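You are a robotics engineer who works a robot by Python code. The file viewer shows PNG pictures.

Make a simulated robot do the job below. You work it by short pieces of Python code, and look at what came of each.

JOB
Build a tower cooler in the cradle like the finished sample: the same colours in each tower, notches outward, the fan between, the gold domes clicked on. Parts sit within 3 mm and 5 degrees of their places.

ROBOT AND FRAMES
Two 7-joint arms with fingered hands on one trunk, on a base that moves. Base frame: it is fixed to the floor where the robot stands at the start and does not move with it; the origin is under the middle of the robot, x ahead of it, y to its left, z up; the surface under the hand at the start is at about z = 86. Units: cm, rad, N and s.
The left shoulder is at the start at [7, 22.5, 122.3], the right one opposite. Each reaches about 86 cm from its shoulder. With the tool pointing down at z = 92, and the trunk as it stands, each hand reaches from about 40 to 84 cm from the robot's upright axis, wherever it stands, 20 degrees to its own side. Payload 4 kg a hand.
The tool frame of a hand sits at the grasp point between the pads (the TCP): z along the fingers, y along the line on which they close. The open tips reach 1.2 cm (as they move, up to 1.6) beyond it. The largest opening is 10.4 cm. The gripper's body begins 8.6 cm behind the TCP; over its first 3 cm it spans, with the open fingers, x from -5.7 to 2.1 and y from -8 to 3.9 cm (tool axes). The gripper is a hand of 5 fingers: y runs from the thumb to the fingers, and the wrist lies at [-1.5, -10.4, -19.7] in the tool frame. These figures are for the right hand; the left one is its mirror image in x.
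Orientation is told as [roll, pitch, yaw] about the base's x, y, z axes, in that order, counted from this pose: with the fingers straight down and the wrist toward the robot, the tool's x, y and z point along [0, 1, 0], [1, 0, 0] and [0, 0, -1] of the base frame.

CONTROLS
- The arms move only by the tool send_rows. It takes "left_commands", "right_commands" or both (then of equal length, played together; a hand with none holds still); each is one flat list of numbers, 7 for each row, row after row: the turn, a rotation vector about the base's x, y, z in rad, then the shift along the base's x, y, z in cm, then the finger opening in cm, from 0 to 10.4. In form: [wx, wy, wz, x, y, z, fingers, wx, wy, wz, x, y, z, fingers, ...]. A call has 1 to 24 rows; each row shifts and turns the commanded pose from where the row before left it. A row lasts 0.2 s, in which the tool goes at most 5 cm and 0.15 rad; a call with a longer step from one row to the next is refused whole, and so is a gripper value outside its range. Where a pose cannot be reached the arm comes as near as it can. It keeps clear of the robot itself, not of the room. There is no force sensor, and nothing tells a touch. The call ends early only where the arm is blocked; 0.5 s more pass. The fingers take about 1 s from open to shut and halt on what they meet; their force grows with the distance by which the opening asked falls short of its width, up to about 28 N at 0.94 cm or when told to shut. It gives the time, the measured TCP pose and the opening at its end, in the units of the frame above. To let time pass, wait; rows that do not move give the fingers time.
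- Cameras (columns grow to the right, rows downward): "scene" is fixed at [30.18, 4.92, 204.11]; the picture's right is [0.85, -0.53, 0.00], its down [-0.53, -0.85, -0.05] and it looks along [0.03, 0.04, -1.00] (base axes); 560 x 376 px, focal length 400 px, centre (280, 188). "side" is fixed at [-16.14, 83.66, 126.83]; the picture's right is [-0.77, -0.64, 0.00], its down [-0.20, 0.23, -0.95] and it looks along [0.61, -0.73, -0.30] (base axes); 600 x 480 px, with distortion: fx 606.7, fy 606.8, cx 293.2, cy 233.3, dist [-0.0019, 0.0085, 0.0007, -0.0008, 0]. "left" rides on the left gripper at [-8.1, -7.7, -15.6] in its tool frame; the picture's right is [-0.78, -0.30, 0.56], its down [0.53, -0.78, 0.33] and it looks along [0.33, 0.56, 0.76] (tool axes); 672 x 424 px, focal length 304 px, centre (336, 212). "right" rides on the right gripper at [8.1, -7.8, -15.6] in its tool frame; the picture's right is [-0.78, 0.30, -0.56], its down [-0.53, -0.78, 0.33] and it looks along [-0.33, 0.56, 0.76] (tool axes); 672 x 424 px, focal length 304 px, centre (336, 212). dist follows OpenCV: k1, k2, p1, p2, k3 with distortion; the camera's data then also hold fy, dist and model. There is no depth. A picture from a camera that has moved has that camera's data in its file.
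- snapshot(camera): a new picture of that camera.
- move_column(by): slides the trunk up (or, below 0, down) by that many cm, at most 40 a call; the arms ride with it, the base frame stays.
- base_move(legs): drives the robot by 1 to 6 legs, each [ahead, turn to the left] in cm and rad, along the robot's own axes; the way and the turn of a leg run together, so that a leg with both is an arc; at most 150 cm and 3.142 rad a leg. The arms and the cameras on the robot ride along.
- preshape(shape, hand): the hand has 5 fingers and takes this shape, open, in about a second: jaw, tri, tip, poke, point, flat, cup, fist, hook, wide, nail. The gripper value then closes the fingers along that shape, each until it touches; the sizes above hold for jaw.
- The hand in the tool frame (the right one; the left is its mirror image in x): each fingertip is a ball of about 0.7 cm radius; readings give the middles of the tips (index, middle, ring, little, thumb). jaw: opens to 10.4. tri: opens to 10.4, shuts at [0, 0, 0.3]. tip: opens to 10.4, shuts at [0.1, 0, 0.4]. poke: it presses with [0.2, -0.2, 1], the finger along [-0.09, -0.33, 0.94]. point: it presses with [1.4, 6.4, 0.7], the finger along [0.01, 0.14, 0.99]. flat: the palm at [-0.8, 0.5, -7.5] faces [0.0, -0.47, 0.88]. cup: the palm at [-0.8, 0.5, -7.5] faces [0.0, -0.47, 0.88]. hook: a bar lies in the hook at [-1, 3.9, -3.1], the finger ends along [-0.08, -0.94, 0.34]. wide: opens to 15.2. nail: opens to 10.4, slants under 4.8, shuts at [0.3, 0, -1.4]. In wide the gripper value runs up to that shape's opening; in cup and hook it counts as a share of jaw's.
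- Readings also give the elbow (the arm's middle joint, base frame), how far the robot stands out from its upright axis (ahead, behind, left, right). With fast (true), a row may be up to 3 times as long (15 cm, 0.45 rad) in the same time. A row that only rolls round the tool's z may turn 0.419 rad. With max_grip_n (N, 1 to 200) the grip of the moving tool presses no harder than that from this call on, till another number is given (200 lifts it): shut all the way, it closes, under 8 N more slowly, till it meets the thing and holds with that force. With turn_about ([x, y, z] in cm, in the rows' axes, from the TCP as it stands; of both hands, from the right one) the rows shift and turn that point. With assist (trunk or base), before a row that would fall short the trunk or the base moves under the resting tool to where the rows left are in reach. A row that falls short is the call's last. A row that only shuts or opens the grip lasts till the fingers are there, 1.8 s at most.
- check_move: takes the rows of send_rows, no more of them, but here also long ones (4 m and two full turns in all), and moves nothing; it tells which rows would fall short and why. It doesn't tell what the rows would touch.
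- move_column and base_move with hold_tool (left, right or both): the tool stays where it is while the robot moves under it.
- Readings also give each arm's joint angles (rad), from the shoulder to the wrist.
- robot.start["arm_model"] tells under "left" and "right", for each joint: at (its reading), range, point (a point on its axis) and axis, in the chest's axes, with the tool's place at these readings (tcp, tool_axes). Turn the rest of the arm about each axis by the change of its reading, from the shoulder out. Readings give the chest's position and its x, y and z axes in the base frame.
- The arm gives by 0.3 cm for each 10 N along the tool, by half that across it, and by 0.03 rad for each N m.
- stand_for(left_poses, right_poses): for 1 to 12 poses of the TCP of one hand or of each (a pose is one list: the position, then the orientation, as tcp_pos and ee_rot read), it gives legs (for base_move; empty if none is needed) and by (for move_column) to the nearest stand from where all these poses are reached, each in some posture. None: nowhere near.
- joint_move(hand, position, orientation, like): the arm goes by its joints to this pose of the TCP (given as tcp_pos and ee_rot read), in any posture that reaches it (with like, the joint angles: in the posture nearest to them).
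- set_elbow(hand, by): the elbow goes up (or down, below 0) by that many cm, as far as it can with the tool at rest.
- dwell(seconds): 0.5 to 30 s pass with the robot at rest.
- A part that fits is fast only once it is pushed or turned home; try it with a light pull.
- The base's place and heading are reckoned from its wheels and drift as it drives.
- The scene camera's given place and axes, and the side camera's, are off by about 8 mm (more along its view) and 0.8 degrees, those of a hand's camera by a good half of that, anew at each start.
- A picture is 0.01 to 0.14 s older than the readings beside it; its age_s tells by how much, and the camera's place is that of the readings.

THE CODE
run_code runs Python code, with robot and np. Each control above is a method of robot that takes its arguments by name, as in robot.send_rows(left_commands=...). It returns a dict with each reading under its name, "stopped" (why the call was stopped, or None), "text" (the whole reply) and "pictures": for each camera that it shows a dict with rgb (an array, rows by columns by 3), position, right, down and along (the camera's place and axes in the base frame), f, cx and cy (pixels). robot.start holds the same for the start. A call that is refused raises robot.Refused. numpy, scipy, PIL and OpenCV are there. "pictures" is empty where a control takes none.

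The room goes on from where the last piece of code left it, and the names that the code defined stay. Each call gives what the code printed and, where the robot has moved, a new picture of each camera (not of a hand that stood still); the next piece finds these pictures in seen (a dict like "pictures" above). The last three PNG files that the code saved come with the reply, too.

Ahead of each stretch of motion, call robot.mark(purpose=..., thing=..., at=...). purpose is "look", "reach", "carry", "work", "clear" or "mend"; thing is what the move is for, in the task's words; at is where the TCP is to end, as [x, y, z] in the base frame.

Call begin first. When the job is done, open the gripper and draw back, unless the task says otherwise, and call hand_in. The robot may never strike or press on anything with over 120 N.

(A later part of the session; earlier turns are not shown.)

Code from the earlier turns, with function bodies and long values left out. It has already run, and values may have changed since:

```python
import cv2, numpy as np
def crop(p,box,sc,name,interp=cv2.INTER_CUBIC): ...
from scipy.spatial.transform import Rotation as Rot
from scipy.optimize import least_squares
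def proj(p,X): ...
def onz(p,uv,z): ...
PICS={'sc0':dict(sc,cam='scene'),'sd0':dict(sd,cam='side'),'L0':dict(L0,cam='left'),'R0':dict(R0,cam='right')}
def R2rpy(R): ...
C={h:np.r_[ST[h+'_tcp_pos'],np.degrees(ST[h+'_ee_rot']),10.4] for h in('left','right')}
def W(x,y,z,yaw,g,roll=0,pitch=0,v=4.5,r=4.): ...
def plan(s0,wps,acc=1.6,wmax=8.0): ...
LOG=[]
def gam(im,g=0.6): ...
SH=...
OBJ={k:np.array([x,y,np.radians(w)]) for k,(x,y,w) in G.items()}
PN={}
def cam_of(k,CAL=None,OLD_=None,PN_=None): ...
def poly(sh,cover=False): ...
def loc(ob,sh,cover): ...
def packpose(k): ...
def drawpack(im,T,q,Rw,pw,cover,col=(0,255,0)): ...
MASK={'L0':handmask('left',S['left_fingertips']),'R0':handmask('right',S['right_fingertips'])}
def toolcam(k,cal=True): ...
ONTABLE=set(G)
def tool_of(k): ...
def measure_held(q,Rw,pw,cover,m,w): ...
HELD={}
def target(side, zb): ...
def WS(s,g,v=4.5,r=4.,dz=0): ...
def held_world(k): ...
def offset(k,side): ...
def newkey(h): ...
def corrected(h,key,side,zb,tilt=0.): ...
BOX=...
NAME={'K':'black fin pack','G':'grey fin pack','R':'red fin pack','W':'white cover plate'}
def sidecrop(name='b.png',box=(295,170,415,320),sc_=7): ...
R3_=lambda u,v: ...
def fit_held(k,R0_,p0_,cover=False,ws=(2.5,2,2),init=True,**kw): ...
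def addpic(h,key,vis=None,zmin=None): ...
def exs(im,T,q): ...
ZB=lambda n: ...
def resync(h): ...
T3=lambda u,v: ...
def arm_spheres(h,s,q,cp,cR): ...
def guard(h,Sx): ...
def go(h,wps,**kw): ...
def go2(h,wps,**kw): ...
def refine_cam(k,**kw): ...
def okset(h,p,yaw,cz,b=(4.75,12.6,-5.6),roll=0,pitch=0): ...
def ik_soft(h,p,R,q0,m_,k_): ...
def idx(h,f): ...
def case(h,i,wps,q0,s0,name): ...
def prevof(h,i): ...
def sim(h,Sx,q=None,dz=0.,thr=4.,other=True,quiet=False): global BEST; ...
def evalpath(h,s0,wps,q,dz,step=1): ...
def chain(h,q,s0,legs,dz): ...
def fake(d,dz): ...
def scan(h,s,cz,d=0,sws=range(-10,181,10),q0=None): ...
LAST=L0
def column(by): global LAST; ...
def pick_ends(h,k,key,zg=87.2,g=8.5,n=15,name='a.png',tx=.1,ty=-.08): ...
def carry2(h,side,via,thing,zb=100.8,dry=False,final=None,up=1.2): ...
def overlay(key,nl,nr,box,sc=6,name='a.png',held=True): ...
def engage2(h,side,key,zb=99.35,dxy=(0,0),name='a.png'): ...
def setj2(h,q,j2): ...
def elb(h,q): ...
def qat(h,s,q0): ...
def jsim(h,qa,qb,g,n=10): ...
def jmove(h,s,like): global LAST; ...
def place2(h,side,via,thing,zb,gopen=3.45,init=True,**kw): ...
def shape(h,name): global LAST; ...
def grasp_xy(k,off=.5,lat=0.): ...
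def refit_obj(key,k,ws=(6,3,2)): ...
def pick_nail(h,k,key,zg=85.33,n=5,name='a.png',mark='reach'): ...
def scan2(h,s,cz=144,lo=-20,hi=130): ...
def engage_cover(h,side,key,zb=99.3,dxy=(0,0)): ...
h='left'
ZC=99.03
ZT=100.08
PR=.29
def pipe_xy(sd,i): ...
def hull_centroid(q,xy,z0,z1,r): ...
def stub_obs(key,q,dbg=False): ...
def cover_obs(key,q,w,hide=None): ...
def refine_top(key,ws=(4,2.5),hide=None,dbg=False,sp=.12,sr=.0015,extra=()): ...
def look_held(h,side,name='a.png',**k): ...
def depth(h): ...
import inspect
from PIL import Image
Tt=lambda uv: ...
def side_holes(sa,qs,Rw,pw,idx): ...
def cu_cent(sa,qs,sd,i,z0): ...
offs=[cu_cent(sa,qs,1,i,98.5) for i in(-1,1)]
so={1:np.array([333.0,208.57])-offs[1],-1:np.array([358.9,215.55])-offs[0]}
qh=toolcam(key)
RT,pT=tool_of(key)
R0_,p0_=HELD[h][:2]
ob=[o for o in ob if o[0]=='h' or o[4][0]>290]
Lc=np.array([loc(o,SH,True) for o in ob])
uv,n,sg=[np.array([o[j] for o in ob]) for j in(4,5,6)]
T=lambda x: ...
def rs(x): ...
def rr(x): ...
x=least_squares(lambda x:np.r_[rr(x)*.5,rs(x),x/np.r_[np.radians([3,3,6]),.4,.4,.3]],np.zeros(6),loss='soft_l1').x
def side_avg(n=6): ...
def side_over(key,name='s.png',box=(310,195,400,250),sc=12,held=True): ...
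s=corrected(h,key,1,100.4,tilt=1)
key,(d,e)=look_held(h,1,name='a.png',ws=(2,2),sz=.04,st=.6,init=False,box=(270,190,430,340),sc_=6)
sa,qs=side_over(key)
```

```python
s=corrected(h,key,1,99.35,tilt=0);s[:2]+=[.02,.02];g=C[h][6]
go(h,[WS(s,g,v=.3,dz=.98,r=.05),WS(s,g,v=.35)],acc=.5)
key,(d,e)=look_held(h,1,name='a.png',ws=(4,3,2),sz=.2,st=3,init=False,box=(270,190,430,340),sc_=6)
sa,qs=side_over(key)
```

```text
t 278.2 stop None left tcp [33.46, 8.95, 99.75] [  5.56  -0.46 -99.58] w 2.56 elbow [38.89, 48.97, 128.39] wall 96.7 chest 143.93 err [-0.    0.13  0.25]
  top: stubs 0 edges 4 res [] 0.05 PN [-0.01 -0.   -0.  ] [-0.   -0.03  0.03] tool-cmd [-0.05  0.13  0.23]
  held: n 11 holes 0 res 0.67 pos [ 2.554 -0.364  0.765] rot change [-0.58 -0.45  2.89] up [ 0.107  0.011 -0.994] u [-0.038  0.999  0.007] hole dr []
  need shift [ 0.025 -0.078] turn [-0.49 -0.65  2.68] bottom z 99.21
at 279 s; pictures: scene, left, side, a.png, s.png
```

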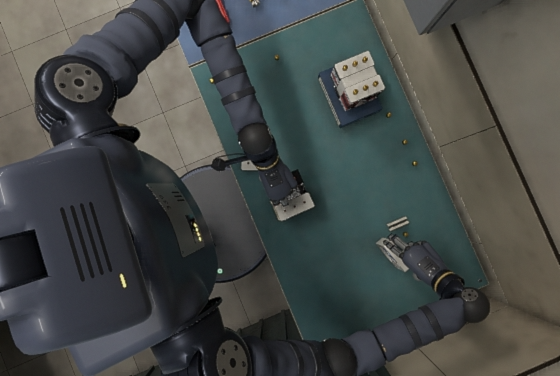

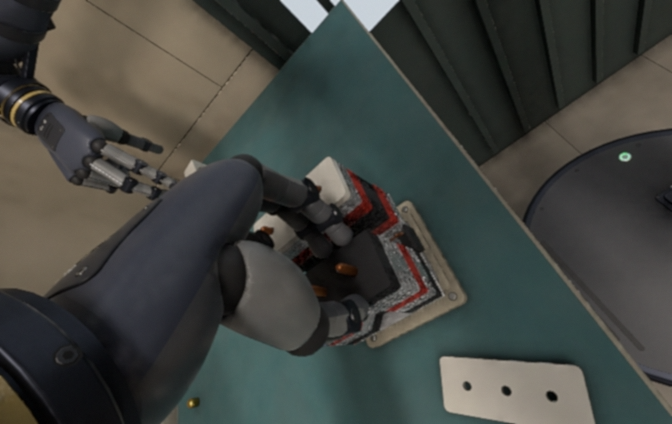

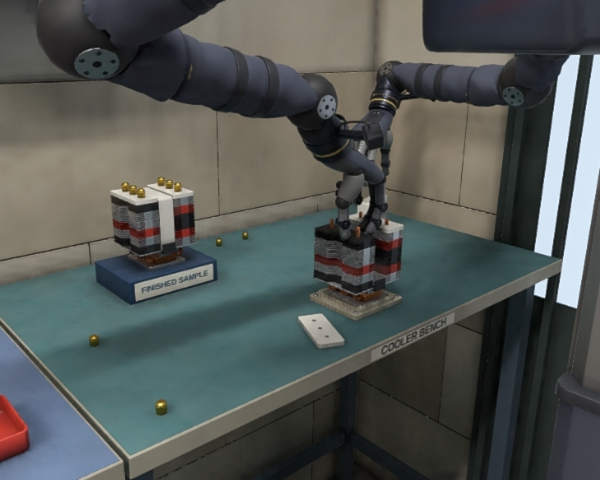

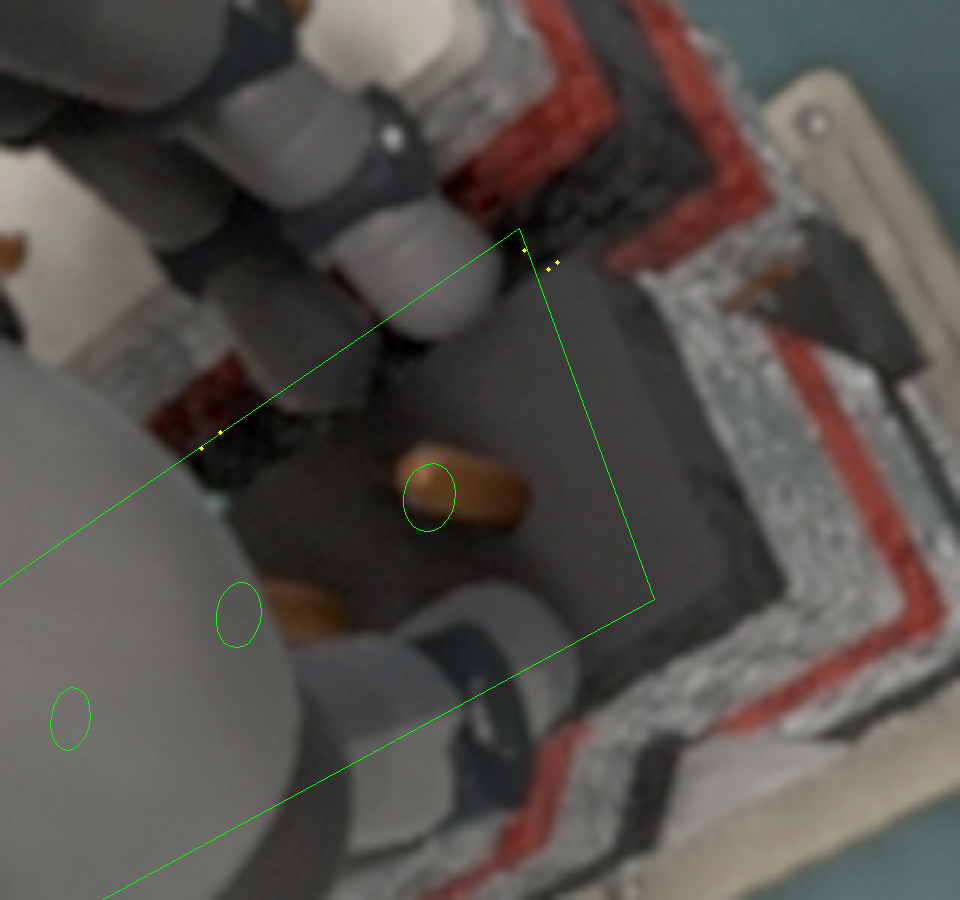

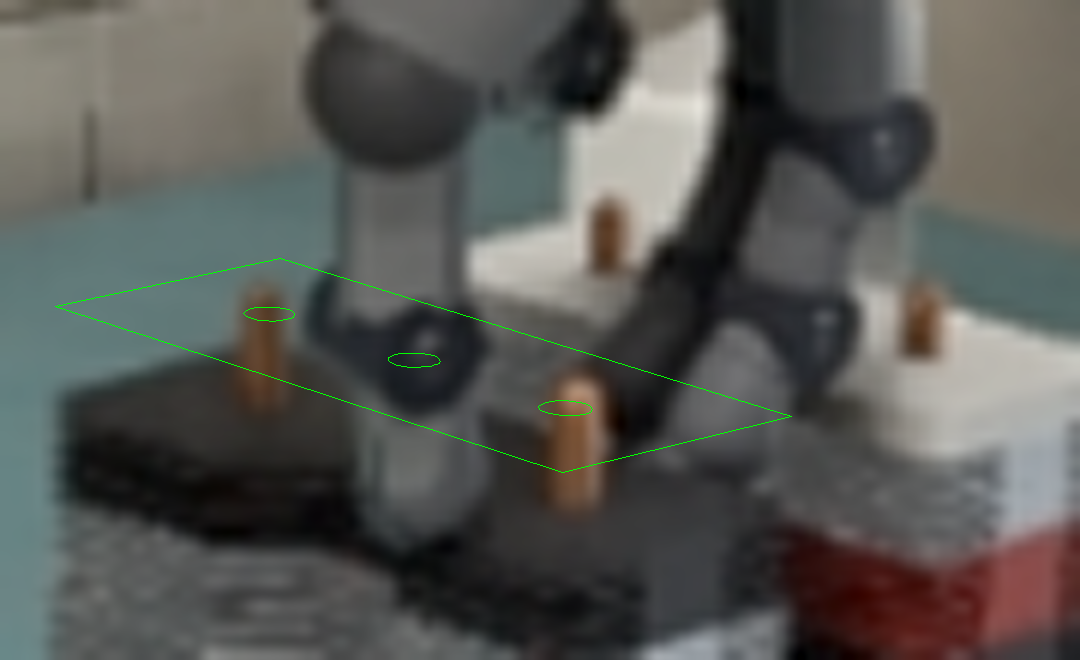

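```python
for i,(hh,c,r) in enumerate(LOG[-60:]):
    print(len(LOG)-60+i,hh[0],'t%.1f'%r['time'] if 'time' in r else '',c.round(2),'tcp',np.round(r[hh+'_tcp_pos'],2),'w',r.get(hh+'_opening',r.get(hh+'_gripper')) , np.array(r[hh+'_fingertips'])[[0,1,4]].round(2).tolist())
print([k for k in LAST.keys()])
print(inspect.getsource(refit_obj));print(OBJ.keys(),OBJ['W1'],ONTABLE)
```

```text
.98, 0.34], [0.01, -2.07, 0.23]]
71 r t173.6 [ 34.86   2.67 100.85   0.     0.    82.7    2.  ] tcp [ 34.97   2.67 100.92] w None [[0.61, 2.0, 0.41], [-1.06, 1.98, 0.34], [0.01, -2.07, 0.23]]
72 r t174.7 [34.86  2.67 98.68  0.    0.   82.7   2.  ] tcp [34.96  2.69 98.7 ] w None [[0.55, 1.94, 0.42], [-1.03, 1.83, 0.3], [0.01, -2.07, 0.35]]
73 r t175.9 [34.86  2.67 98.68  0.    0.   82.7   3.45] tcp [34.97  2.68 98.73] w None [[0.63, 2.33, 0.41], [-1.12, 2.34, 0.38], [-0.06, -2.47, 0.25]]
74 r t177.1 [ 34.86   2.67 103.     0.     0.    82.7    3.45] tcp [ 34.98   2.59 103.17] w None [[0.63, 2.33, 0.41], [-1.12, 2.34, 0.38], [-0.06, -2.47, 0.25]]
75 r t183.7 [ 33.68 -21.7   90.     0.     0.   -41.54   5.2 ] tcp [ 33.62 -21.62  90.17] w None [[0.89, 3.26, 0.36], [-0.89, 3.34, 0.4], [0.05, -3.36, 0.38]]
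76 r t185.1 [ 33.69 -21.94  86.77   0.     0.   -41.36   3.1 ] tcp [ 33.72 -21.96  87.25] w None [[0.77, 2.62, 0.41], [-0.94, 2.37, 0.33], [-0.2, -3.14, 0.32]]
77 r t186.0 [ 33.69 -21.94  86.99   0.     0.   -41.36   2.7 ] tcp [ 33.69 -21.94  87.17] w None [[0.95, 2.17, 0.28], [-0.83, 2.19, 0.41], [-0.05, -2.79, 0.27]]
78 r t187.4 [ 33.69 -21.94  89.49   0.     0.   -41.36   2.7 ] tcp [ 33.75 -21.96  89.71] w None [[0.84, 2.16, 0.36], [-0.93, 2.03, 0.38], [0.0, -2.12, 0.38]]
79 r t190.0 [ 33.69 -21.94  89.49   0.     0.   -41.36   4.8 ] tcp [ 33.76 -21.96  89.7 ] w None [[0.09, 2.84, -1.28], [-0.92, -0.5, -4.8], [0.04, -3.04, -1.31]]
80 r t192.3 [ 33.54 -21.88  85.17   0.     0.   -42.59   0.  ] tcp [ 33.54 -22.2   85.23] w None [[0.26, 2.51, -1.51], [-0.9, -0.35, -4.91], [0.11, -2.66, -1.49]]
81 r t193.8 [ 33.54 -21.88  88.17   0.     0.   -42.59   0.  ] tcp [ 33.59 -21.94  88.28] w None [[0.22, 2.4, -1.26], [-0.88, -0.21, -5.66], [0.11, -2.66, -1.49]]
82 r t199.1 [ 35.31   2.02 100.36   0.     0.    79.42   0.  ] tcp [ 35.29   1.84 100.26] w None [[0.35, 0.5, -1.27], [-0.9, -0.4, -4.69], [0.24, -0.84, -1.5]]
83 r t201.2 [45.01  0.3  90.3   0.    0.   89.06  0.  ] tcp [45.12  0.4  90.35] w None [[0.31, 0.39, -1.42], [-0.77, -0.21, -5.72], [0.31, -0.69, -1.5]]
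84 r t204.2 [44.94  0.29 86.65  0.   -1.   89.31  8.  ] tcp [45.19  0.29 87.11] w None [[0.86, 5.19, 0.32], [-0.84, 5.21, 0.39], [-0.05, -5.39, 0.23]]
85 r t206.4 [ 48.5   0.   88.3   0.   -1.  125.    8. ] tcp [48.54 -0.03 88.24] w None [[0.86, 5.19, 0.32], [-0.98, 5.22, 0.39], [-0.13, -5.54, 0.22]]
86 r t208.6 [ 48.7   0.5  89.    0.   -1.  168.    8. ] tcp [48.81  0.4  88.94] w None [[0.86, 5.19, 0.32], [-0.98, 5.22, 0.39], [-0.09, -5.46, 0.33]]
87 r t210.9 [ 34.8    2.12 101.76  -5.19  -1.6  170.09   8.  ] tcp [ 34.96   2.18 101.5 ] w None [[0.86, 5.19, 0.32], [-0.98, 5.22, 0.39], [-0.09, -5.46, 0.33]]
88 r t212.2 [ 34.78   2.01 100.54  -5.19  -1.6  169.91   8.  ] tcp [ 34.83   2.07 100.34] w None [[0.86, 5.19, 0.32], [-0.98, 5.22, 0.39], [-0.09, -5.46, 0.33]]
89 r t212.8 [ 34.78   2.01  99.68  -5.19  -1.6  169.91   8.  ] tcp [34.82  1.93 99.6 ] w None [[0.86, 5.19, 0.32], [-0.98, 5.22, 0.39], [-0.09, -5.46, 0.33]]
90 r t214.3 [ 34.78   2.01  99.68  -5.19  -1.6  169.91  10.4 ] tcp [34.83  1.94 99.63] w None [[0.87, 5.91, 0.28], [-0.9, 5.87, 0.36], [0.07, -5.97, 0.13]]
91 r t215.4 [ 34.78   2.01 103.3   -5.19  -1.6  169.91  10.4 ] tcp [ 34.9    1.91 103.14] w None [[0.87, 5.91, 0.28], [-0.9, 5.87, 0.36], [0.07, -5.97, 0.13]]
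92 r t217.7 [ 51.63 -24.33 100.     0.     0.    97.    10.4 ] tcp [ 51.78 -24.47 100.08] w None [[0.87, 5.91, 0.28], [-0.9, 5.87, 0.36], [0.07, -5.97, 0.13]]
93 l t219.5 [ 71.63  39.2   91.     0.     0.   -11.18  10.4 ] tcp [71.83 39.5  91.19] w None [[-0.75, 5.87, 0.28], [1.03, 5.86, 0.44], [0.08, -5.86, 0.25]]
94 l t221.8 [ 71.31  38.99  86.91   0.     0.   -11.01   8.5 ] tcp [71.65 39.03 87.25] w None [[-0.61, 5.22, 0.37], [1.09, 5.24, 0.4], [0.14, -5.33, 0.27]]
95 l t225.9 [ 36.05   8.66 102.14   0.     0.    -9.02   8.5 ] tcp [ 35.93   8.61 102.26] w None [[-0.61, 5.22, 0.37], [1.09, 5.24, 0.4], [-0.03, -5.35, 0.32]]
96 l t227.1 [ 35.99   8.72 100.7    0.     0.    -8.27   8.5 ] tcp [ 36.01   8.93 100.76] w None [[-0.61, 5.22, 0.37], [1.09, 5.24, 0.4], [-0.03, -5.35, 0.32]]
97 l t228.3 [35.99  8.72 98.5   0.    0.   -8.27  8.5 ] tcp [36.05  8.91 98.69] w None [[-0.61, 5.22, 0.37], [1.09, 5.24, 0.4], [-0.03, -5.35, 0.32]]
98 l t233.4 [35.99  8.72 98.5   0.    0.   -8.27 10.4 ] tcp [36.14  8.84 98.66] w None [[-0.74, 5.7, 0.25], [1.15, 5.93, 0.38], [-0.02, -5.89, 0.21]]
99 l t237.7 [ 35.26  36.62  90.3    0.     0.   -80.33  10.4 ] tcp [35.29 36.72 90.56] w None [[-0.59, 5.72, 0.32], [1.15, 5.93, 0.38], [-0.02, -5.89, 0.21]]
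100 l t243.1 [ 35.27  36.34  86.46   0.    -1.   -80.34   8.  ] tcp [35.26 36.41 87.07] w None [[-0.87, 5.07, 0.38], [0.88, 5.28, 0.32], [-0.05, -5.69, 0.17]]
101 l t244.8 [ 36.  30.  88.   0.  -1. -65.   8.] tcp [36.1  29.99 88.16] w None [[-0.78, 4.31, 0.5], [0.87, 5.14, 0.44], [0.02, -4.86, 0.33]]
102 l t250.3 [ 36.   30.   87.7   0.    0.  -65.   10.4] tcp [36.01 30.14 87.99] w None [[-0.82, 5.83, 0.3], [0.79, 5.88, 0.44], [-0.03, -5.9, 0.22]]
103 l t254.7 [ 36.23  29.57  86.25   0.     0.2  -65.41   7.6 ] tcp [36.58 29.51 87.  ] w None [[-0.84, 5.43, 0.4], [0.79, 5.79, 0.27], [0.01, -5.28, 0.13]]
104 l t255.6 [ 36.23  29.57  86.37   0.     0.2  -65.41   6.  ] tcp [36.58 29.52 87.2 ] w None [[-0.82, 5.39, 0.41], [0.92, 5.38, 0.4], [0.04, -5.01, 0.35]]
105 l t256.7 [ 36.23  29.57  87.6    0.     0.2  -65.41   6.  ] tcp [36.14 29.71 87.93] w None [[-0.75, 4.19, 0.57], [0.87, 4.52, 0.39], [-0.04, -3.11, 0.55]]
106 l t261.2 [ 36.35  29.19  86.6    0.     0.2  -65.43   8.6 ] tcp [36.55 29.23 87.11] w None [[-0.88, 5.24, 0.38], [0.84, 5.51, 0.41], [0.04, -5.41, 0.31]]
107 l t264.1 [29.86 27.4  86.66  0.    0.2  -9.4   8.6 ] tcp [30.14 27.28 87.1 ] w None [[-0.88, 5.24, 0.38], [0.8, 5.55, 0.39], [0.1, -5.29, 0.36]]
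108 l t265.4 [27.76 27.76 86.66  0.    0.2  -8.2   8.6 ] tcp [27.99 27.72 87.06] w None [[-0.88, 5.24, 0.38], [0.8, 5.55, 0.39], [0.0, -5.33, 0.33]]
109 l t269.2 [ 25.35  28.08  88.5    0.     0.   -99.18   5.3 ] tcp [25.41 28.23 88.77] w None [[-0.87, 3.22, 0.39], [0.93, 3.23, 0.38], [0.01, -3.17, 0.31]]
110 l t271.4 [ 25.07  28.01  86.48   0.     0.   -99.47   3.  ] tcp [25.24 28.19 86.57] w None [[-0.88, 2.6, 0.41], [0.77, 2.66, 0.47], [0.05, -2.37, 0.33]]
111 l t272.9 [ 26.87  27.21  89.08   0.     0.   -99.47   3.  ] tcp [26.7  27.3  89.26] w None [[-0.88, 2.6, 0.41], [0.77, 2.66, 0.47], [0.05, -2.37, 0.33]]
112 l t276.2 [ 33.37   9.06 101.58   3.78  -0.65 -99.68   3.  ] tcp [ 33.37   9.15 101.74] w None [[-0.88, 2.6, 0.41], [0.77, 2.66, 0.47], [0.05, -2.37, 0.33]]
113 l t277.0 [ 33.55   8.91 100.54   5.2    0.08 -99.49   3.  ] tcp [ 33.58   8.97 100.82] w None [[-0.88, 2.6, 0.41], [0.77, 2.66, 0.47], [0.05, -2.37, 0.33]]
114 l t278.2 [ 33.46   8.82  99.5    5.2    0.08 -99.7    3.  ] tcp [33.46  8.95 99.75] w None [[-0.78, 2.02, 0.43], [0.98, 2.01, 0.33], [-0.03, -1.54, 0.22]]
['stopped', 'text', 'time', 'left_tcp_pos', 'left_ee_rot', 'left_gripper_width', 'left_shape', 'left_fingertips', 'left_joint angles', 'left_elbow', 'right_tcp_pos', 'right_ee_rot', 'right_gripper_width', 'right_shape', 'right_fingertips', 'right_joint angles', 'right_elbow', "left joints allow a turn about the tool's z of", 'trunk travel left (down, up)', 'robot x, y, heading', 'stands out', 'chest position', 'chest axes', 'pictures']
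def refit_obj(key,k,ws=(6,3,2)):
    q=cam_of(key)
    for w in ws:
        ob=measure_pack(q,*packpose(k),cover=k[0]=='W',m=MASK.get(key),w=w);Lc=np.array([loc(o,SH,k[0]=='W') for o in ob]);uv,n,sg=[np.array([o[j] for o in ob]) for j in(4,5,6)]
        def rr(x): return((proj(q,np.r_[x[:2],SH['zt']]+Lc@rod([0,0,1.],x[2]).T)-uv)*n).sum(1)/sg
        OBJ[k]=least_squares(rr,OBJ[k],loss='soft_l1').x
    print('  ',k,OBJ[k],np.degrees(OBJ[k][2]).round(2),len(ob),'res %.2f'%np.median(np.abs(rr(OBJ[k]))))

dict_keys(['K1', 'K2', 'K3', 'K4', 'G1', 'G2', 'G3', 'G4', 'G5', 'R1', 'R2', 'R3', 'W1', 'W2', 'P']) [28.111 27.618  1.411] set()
at 279 s; pictures: none, as the robot has not moved
```

```python
kf=key
u=np.array([0.013,1.,0.018]);up=np.array([0.1,0.016,-0.995]);u/=np.linalg.norm(u);up-=u*(u@up);up/=np.linalg.norm(up);Rh=np.c_[u,np.cross(up,u),up];ph=np.array([2.585,-0.156,0.684])
PN[kf]=np.zeros(6);q=cam_of(kf);RT,pT=tool_of(kf);print('tool-cmd',pT-PICS[kf]['cmd'][:3])
x0,y0,x1,y1=255,150,480,365;sc=5
im=cv2.resize(gam(q['rgb'],.7)[y0:y1,x0:x1],None,fx=sc,fy=sc,interpolation=cv2.INTER_CUBIC);Tt=lambda uv:((np.array(uv)-[x0,y0])*sc).astype(np.int32)
for i in(-1,0,1):
    for sd in(-1,1):
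        c,A,hl=hull_centroid(q,pipe_xy(sd,i),ZC if sd<0 else 98.5,ZT,PR);cv2.polylines(im,[Tt(hl)],True,(0,255,255),1)
Rt,pt=target(-1,ZC);P_=poly(SH,True);cv2.polylines(im,[Tt(proj(q,pt+np.c_[P_,np.zeros(4)]@Rt.T))],True,(0,255,0),1)
Image.fromarray(im).save('a.png')
for i in(-1,0,1): print(i,(pT+RT@(ph+Rh@[0,i*SH['pitch'],0])).round(2),np.round(pipe_xy(1,i),2),np.round(pipe_xy(1,-i),2))
hs=[onz(q,uv,SH['zt']+SH['cth']) for uv in[(467,386),(506,391),(552,396)]];print(hs)
d=np.array(hs[2])-hs[0];OBJ['W1']=np.array([hs[1][0],hs[1][1],np.arctan2(d[1],d[0])-np.pi/2]);refit_obj(kf,'W1')
crop(gam(q['rgb'],.8),(425,340,610,424),6,'b.png')
print(depth(h))
```

```text
tool-cmd [-0.042  0.158  0.195]
-1 [33.28  9.12 99.28] [38.85  8.33] [33.31  9.23]
0 [36.04  8.68 99.26] [36.08  8.78] [36.08  8.78]
1 [38.81  8.25 99.24] [33.31  9.23] [38.85  8.33]
[array([35.413, 16.865, 86.461]), array([33.083, 18.392, 86.461]), array([30.675, 19.903, 86.461])]
   W1 [32.867 18.382  1.107] 63.4 3 res 0.00
  tips over top [-0.55 -0.26 -0.3 ] off edge [-1.56 -3.29 -2.15]
None
at 279 s; pictures: a.png, b.png
```

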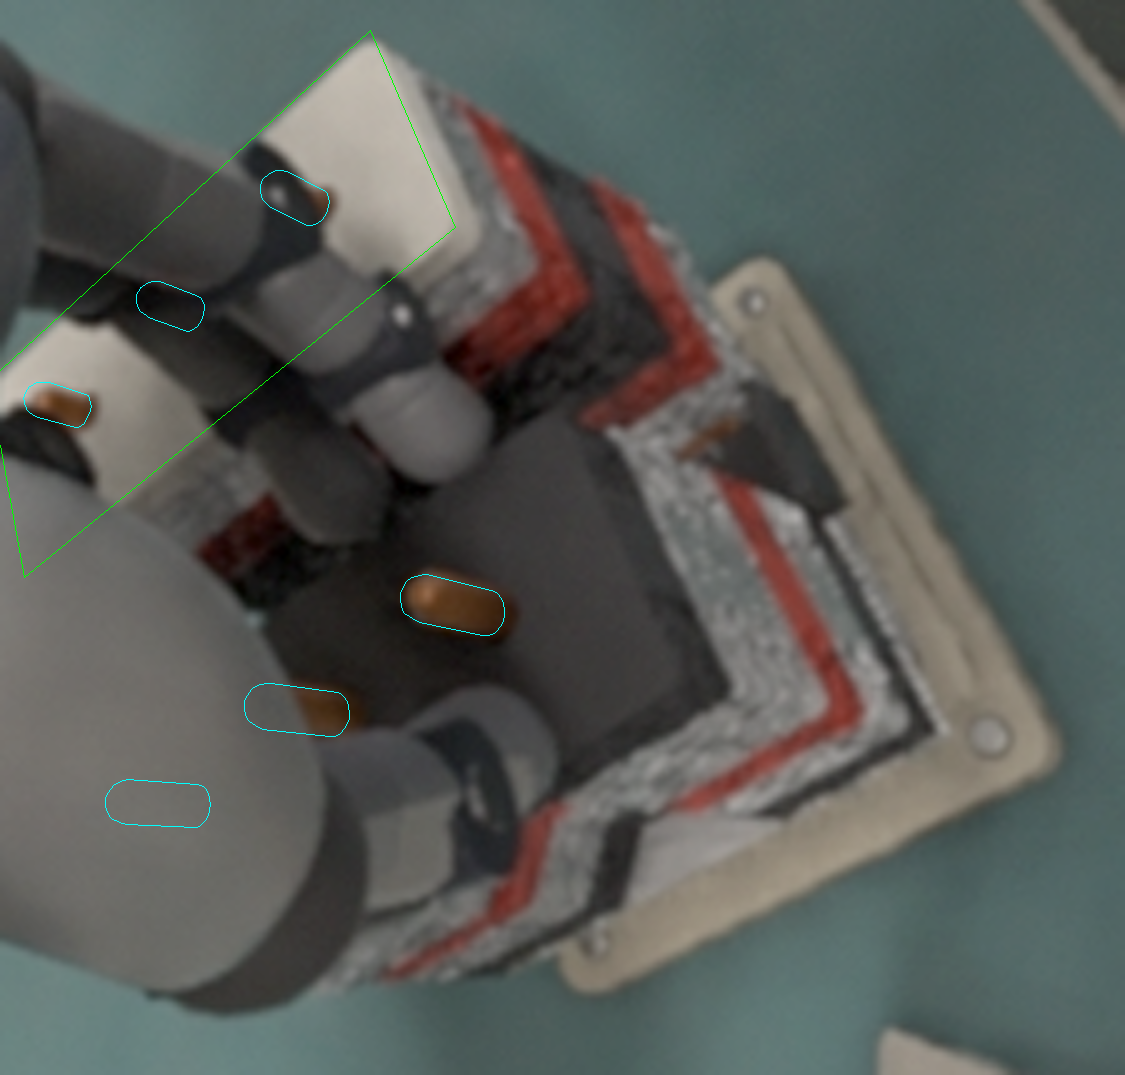

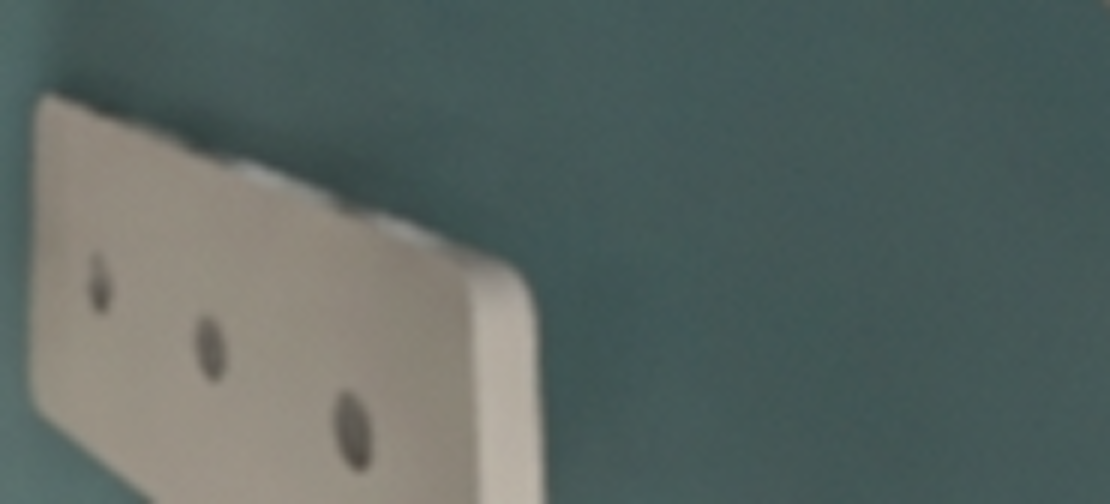

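```python
k5=newkey(h);addpic(h,k5);q=cam_of(k5)
a=np.mean([robot.snapshot(camera='left')['pictures']['left']['rgb'].astype(float) for _ in range(6)],0).astype(np.uint8)
crop(gam(a,.8),(425,340,610,424),7,'b.png')
hs=[onz(q,uv,SH['zt']+SH['cth']) for uv in[(467.5,386.5),(506.5,391.5),(552.5,396.5)]];print(hs)
d=np.array(hs[2])-hs[0];OBJ['W1']=np.array([hs[1][0],hs[1][1],np.arctan2(d[1],d[0])-np.pi/2]);refit_obj(k5,'W1')
sa=side_avg();crop(gam(sa.astype(np.uint8),.8),(285,300,365,360),12,'s.png')
crop(gam(PICS['L88']['rgb'],.8),(270,200,430,350),7,'a.png')
```

```text
[array([35.475, 16.783, 86.461]), array([33.144, 18.306, 86.461]), array([30.736, 19.814, 86.461])]
   W1 [33.137 18.27   0.998] 57.19 30 res 0.36
at 279 s; pictures: b.png, s.png, a.png
```

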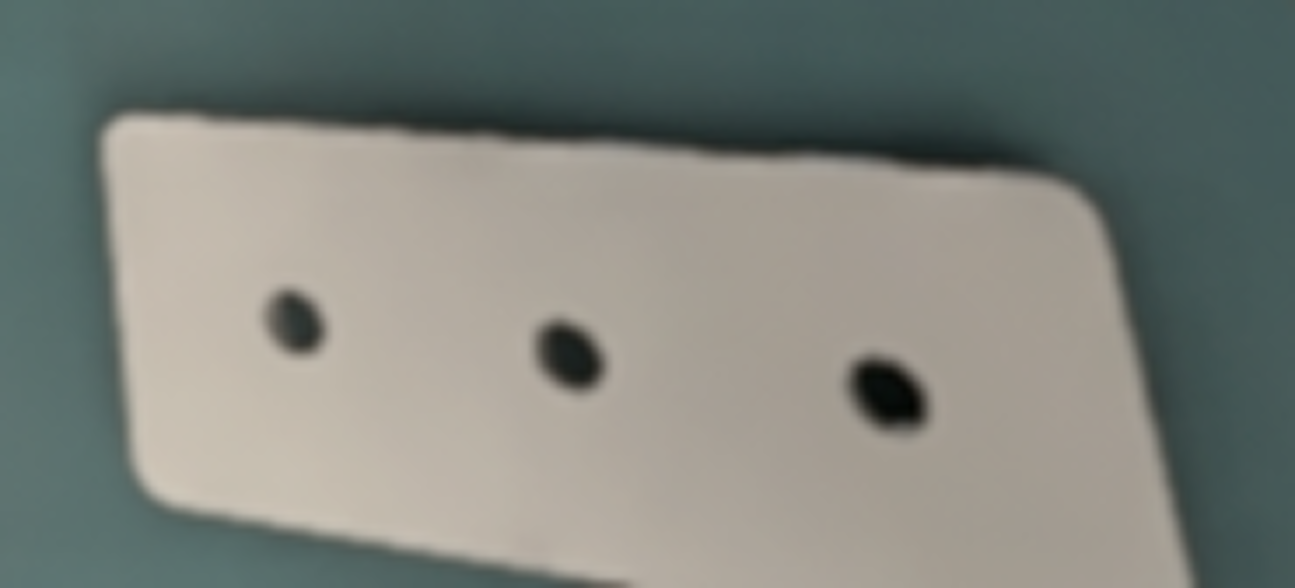

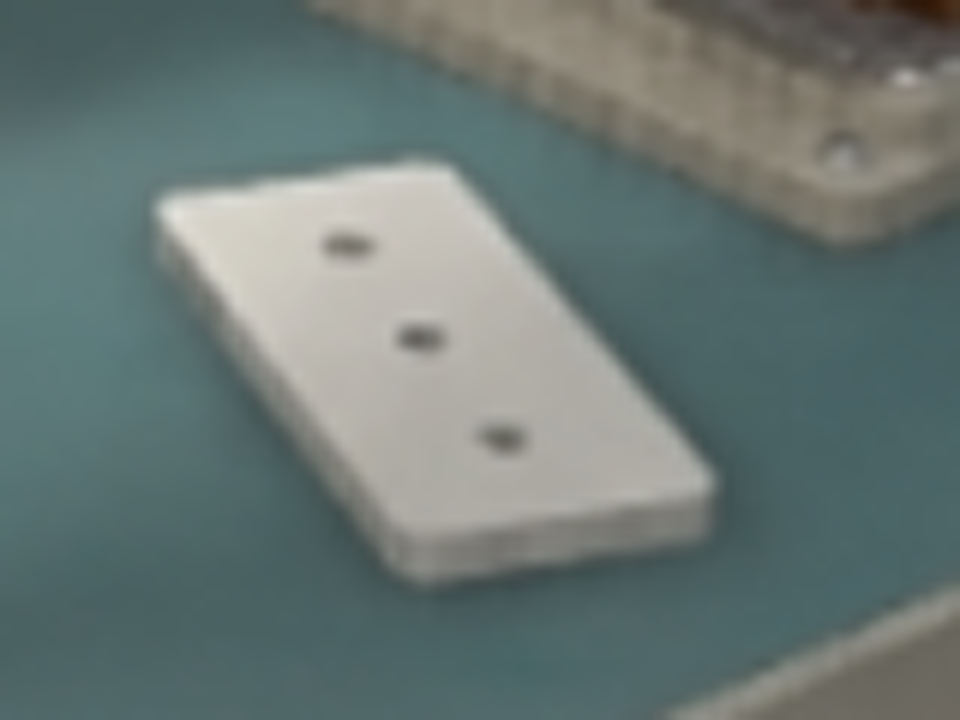

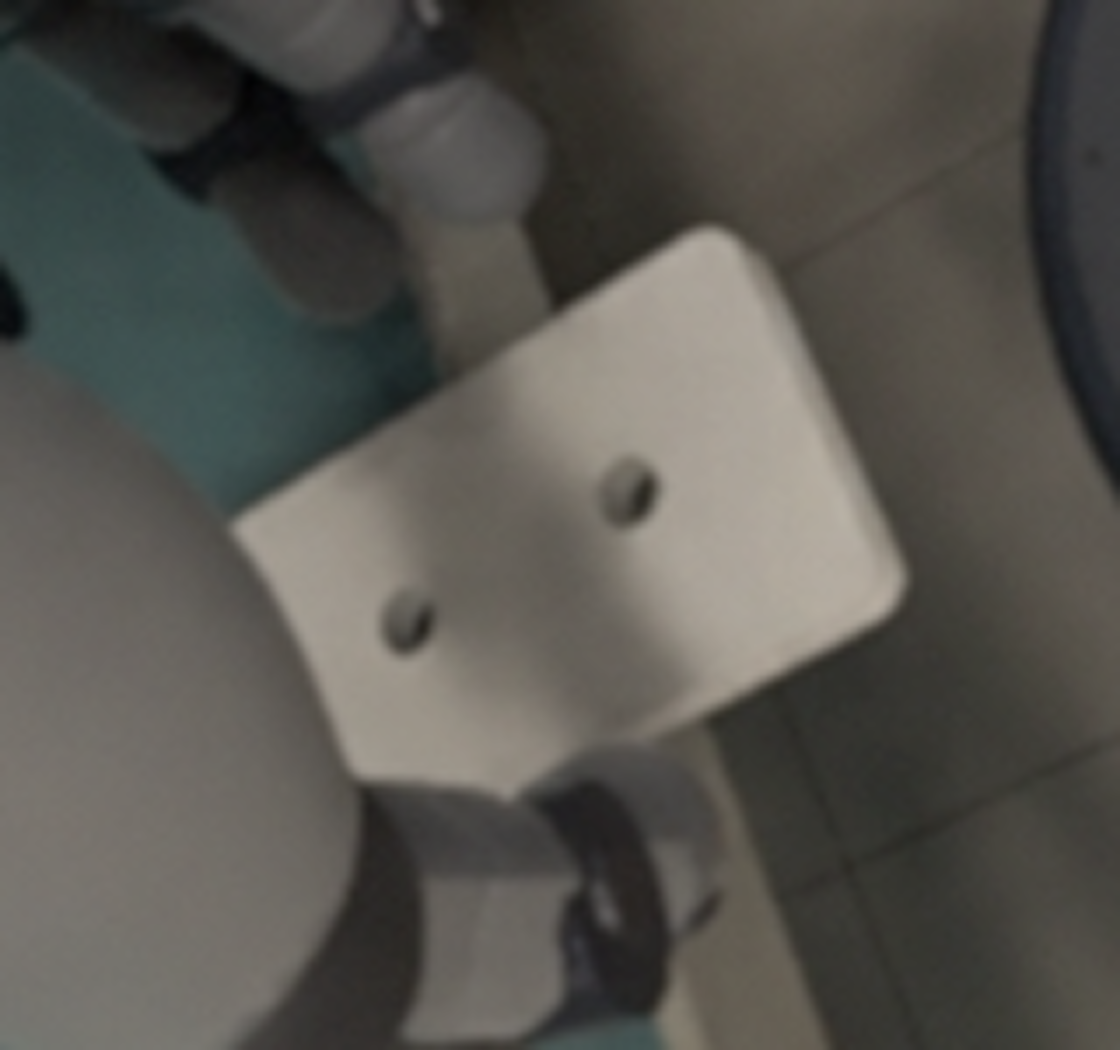

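```python
ONTABLE.add('W1');o=OBJ['W1'];yaw=np.degrees(o[2])-90
s0=C[h].copy();up=s0.copy();up[2]+=3.0
wps=[WS(up,3.4,v=2.,r=1.5),W(32.8,19.3,102.5,-62,8.,v=4.,r=5),W(o[0]-.05,o[1]-.1,95,yaw,10.0,v=4,r=3),W(o[0]-.05,o[1]-.1,89.3,yaw,10.3,v=2.5)]
Sx=plan(C[h],wps); sim(h,Sx); print(evalpath(h,C[h],wps,LAST[h+'_joint angles'],0)[1]); print(Sx.round(1)); print(BOX)
```

```text
sim left 15 rows ikerr 0.001 sw 56 elbow [ 23.  54. 119.] q2 0.74 near limits {4: 0.14} {'cooler/hand': (-1.3, 1), 'plates/hand': (-0.3, 1), 'plates/palm': (3.4, 15), 'table/hand': (2.2, 15)}
{'wall': 47.47, 'torso': 6.54, 'j4': 0.14, 'j6': 0.92, 'j2': 0.6, 'obs': 9.7, 'err': 0.0, 'jo': 0.73}
[[ 33.5   8.8  99.5   5.2   0.1 -99.7   3. ]
 [ 33.5   8.8 100.4   5.2   0.1 -99.7   3.1]
 [ 33.4   9.2 102.4   5.    0.1 -98.5   3.5]
 [ 33.3  10.8 102.5   4.2   0.1 -92.4   4.3]
 [ 33.2  12.7 102.5   3.3   0.  -85.8   5.1]
 [ 33.1  14.5 102.5   2.4   0.  -79.1   5.9]
 [ 33.   16.4 102.5   1.4   0.  -72.5   6.7]
 [ 32.9  17.9 102.4   0.7   0.  -66.3   7.4]
 [ 32.9  18.8 101.7   0.2   0.  -60.3   8. ]
 [ 32.9  19.  100.5   0.    0.  -54.3   8.5]
 [ 32.9  18.8  98.9   0.    0.  -47.8   9. ]
 [ 33.   18.5  97.1   0.    0.  -41.1   9.4]
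 [ 33.1  18.2  95.1   0.    0.  -34.8   9.9]
 [ 33.1  18.2  92.3   0.    0.  -32.8  10.1]
 [ 33.1  18.2  90.2   0.    0.  -32.8  10.3]
 [ 33.1  18.2  89.3   0.    0.  -32.8  10.3]]
{'table': ((51.6, 3, 76), (28.5, 46, 10), -9.4), 'sample': ((66.9, 21.8, 97), (5.2, 5.6, 7), -10), 'ped': ((67.1, 21.3, 87.9), (6.5, 8.3, 2), -10), 'fan': ((np.float64(51.63361958748717), np.float64(-24.333933752975526), 90.5), (1.27, 4.65, 4.65), np.float64(7.032059765421309)), 'cooler': ((35.55, 5.5, 95), (3.2, 3.8, 5.2), -9.6), 'plates': ((35.55, 5.45, 91), (4.95, 5.55, 8.1), -9.6), 'rwall': ((41.7, -59.4, 120), (80, 10, 120), -8.7), 'bwall': ((90.2, -1.5, 120), (10, 90, 120), -9), 'cab': ((73, 45, 165), (14, 30, 25), -9), 'ribs': ((-22.3, -46.2, 120), (50, 10, 120), -8.7)}
at 279 s; pictures: none, as the robot has not moved
```

```python
robot.mark(purpose='mend',thing=NAME['W'],at=[float(o[0]),float(o[1]),87.])
go(h,wps)
key=newkey(h);addpic(h,key);q=cam_of(key);refit_obj(key,'W1');RT,pT=tool_of(key);print('tool-cmd',pT-C[h][:3],np.degrees(R2rpy(RT)),LAST['left_fingertips'])
x0,y0,x1,y1=230,130,450,390;sc=4
im=cv2.resize(gam(q['rgb'],.7)[y0:y1,x0:x1],None,fx=sc,fy=sc,interpolation=cv2.INTER_CUBIC);Tt=lambda uv:((np.array(uv)-[x0,y0])*sc).astype(np.int32)
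drawpack(im,Tt,q,*packpose('W1'),True);Image.fromarray(im).save('a.png')
```

```text
t 282.0 stop None left tcp [33.08, 18.31, 89.47] [  0.06  -0.17 -33.  ] w 10.04 elbow [22.99, 54.43, 119.78] wall 99.7 chest 143.95 err [-0.01  0.14  0.17]
   W1 [32.995 18.371  0.998] 57.16 31 res 1.01
tool-cmd [-0.035  0.008  0.167] [  0.02   -0.254 -33.029] [[-0.84, 5.82, 0.26], [0.81, 5.77, 0.45], [2.5, -0.71, -5.63], [3.68, -0.78, -6.29], [0.02, -5.89, 0.16]]
at 282 s; pictures: scene, left, side, a.png
```

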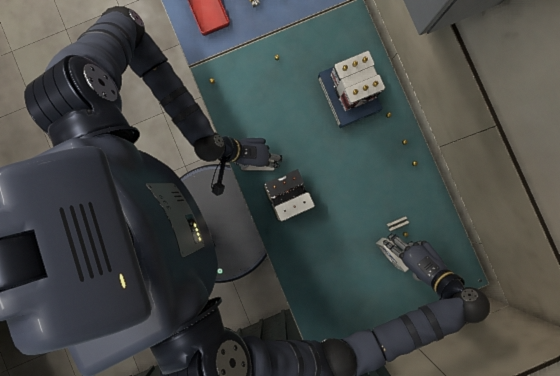

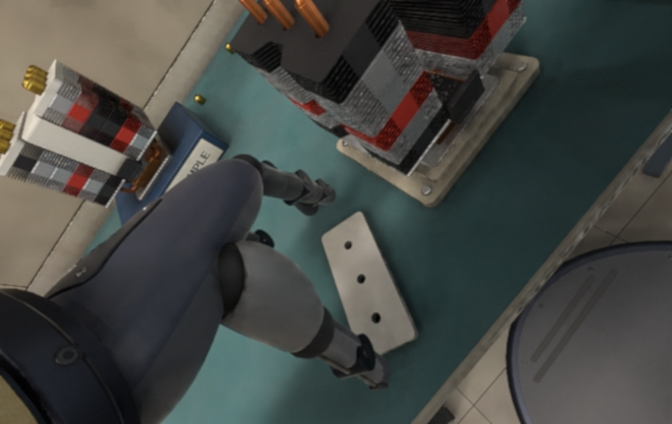

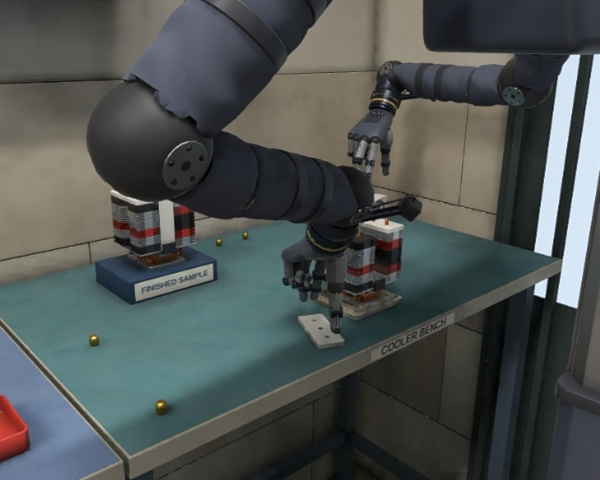

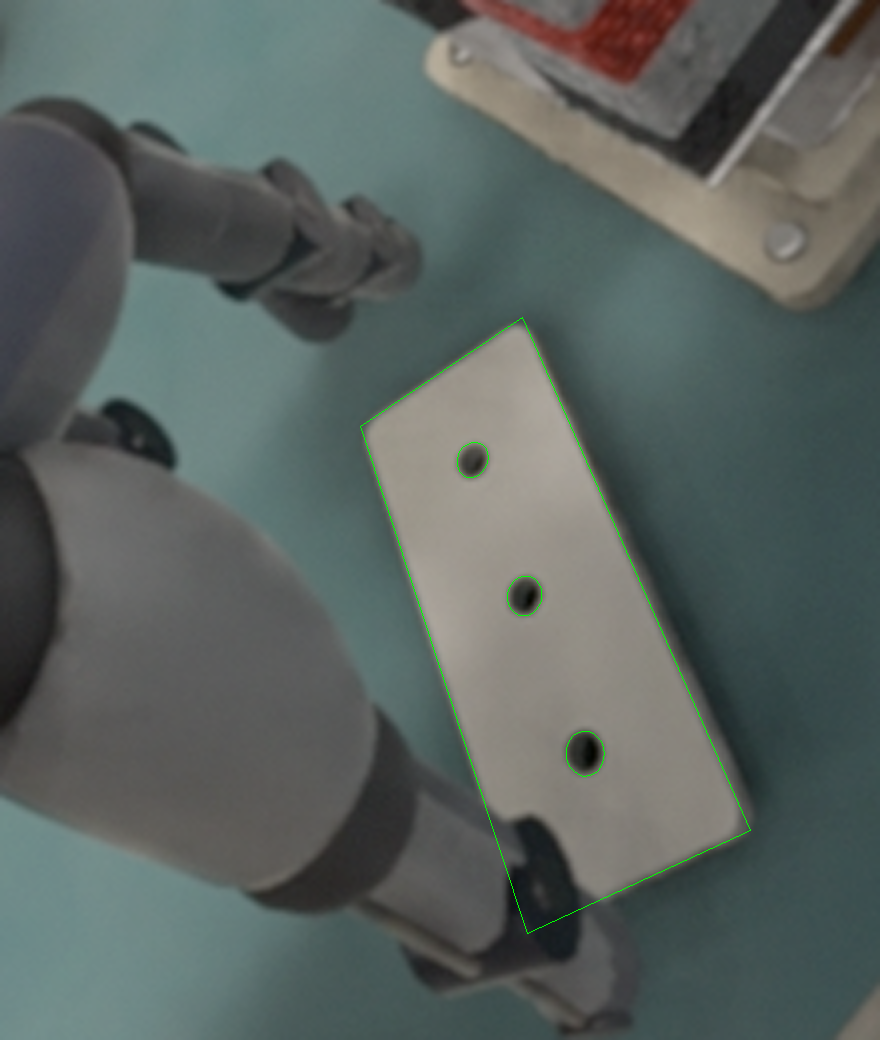

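```python
Rw,pw=packpose('W1')
fit_held(key,RT.T@Rw,RT.T@(pw-pT),cover=True,sz=.4,st=1.0,ws=(3,2,2),box=(300,190,440,380),init=False,sc_=5)
Rw,pw=held_world(key);print(Rw,pw,np.degrees(np.arctan2(Rw[1,0],Rw[0,0])))
# tip positions averaged over the readings at this opening
print([np.array(r['left_fingertips'])[[0,1,4]].round(2).tolist() for hh,c,r in LOG[-25:] if c[6]>10 and r['left_shape']=='tri'][-6:])
```

```text
held: n 73 holes 3 res 0.17 pos [ 0.175 -0.122  3.662] rot change [ 0.23  0.35 -0.09] up [-0.006  0.008 -1.   ] u [ 1.    -0.005 -0.006] hole dr [np.float64(-0.41), np.float64(-0.48), np.float64(-0.43)]
[[ 0.541 -0.841  0.   ]
 [ 0.841  0.541 -0.007]
 [ 0.006  0.004  1.   ]] [33.059 18.383 85.805] 57.2515635190918
[[[-0.82, 5.83, 0.3], [0.79, 5.88, 0.44], [-0.03, -5.9, 0.22]], [[-0.84, 5.82, 0.26], [0.81, 5.77, 0.45], [0.02, -5.89, 0.16]]]
at 282 s; pictures: a.png
```

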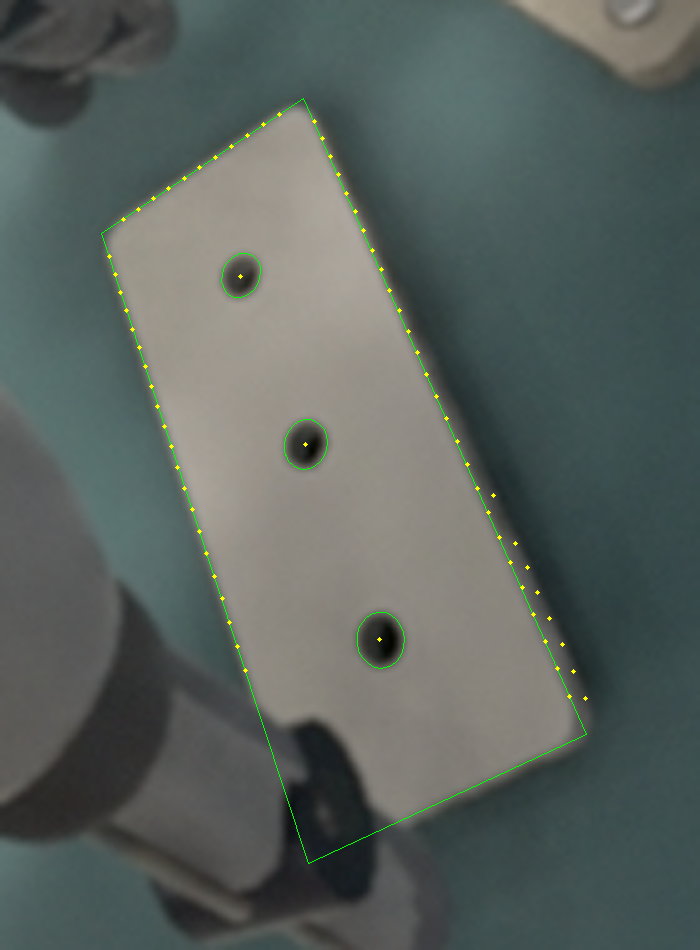

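```python
s=C[h].copy();s[:2]+=(pw-pT)[:2];s[2]-=2.70;s[5]+=.28;print(s)
go2(h,[WS(s,10.3,v=1.0,dz=.8,r=.3),WS(s,10.3,v=.5)],tail=8.0,n=5,acc=.7)
print(LAST['left_fingertips'])
k6=newkey(h);addpic(h,k6);RT6,pT6=tool_of(k6)
fit_held(k6,RT6.T@Rw,RT6.T@(pw-pT6),cover=True,sz=.3,st=1.5,ws=(5,3,2),box=(270,160,430,380),init=False,sc_=5)
```

```text
[ 33.094  18.375  86.6     0.      0.    -32.534  10.3  ]
 t 284.1 stop None left tcp [33.35, 18.27, 87.1] [  0.29  -0.74 -32.43] w 9.33 elbow [22.44, 53.84, 118.81] wall 99.0 chest 143.95 err [ 0.26 -0.1   0.5 ]
[[-0.9, 5.4, 0.4], [0.88, 5.53, 0.26], [2.5, -0.71, -5.63], [3.68, -0.78, -6.29], [-0.04, -5.48, 0.34]]
  held: n 57 holes 3 res 0.51 pos [-0.109 -0.064  1.037] rot change [0.24 0.23 0.26] up [-0.009  0.021 -1.   ] u [ 1.     0.007 -0.009] hole dr [np.float64(-0.31), np.float64(-0.52), np.float64(-0.51)]
at 284 s; pictures: scene, left, side, a.png
```

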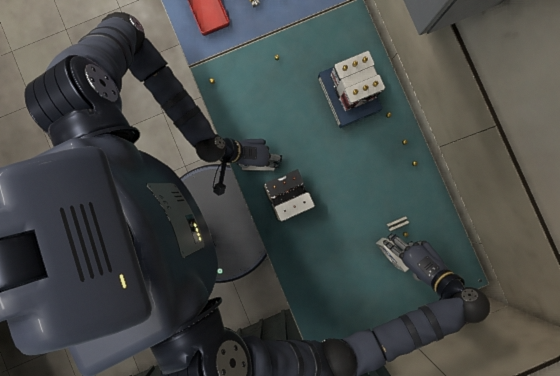

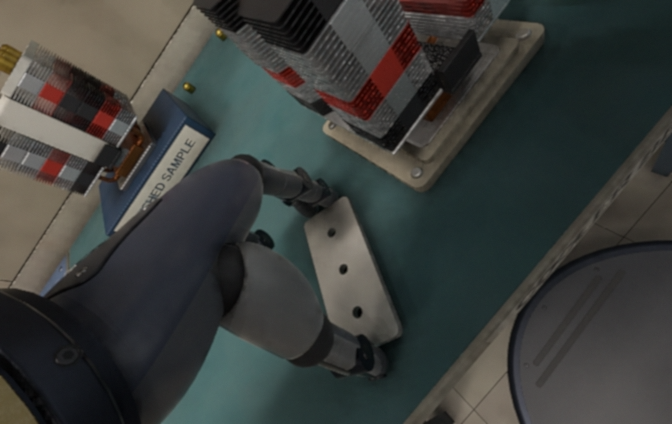

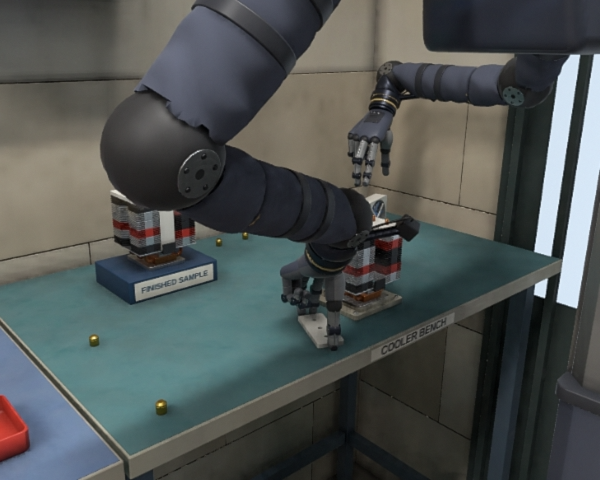

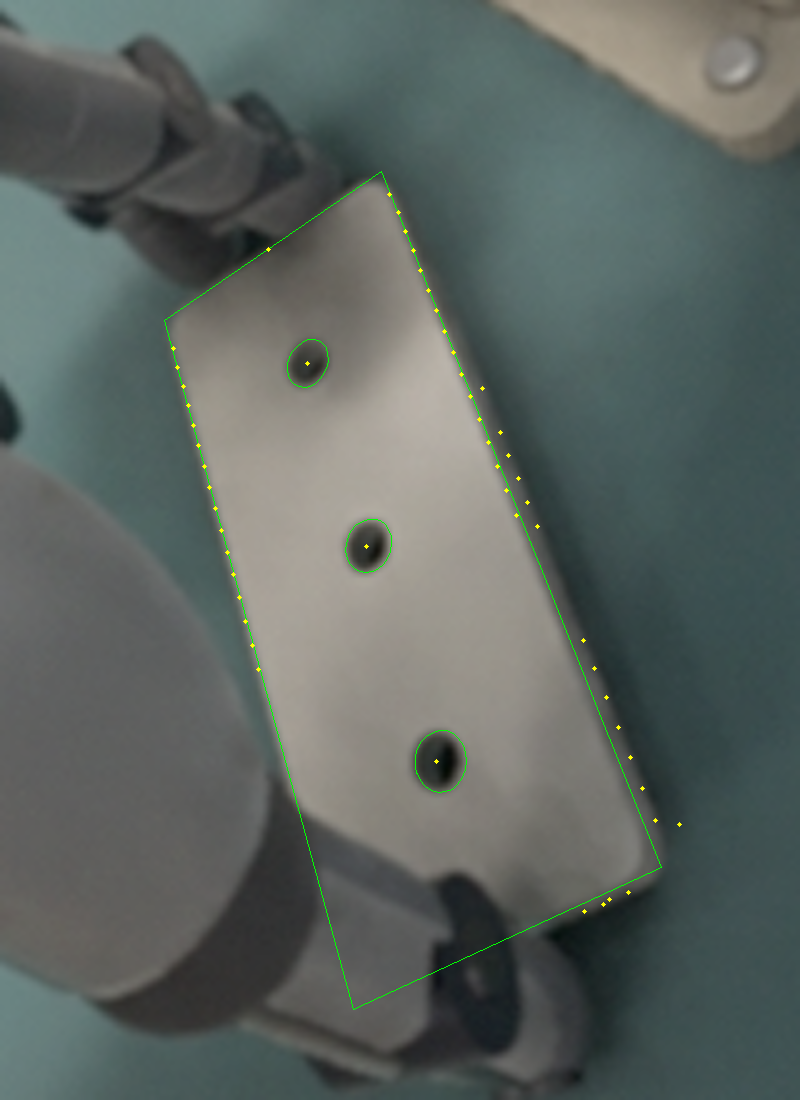

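```python
print([(i,LOG[i][2][LOG[i][0]+'_gripper_width']) for i in(84,85,86,100,101,103,104,106)])
s=C[h].copy();a=s.copy();a[2]+=.5;b=s.copy();b[2]+=2.0
go(h,[WS(a,8.,v=.17,r=.05),WS(b,8.,v=.6)],acc=.4)
print(LAST['left_fingertips'])
k7=newkey(h);addpic(h,k7);ONTABLE.discard('W1')
fit_held(k7,*HELD[h][:2],cover=True,sz=.3,st=4,ws=(6,4,3,2),box=(270,160,430,380),init=False,sc_=5);print(held_world(k7))
sidecrop('s.png',(275,290,365,360),10)
```

```text
[(84, 9.27), (85, 8.98), (86, 9.08), (100, 8.97), (101, 8.42), (103, 9.07), (104, 9.16), (106, 9.44)]
 t 286.0 stop None left tcp [33.19, 18.56, 88.82] [  0.23  -0.29 -32.54] w 8.26 elbow [22.65, 54.6, 119.2] wall 99.8 chest 143.95 err [0.1  0.19 0.22]
[[-0.81, 4.58, 0.45], [0.86, 4.67, 0.34], [2.5, -0.71, -5.63], [3.63, -0.81, -6.17], [-0.13, -4.8, 0.27]]
  held: n 23 holes 0 res 0.50 pos [-0.075 -0.094  0.69 ] rot change [-4.27  6.81  1.05] up [-0.127 -0.055 -0.99 ] u [ 0.991  0.02  -0.129] hole dr []
(array([[ 0.549, -0.827, -0.12 ],
       [ 0.826,  0.559, -0.078],
       [ 0.132, -0.057,  0.99 ]]), array([33.073, 18.615, 88.093]))
at 286 s; pictures: scene, left, side, a.png, s.png
```

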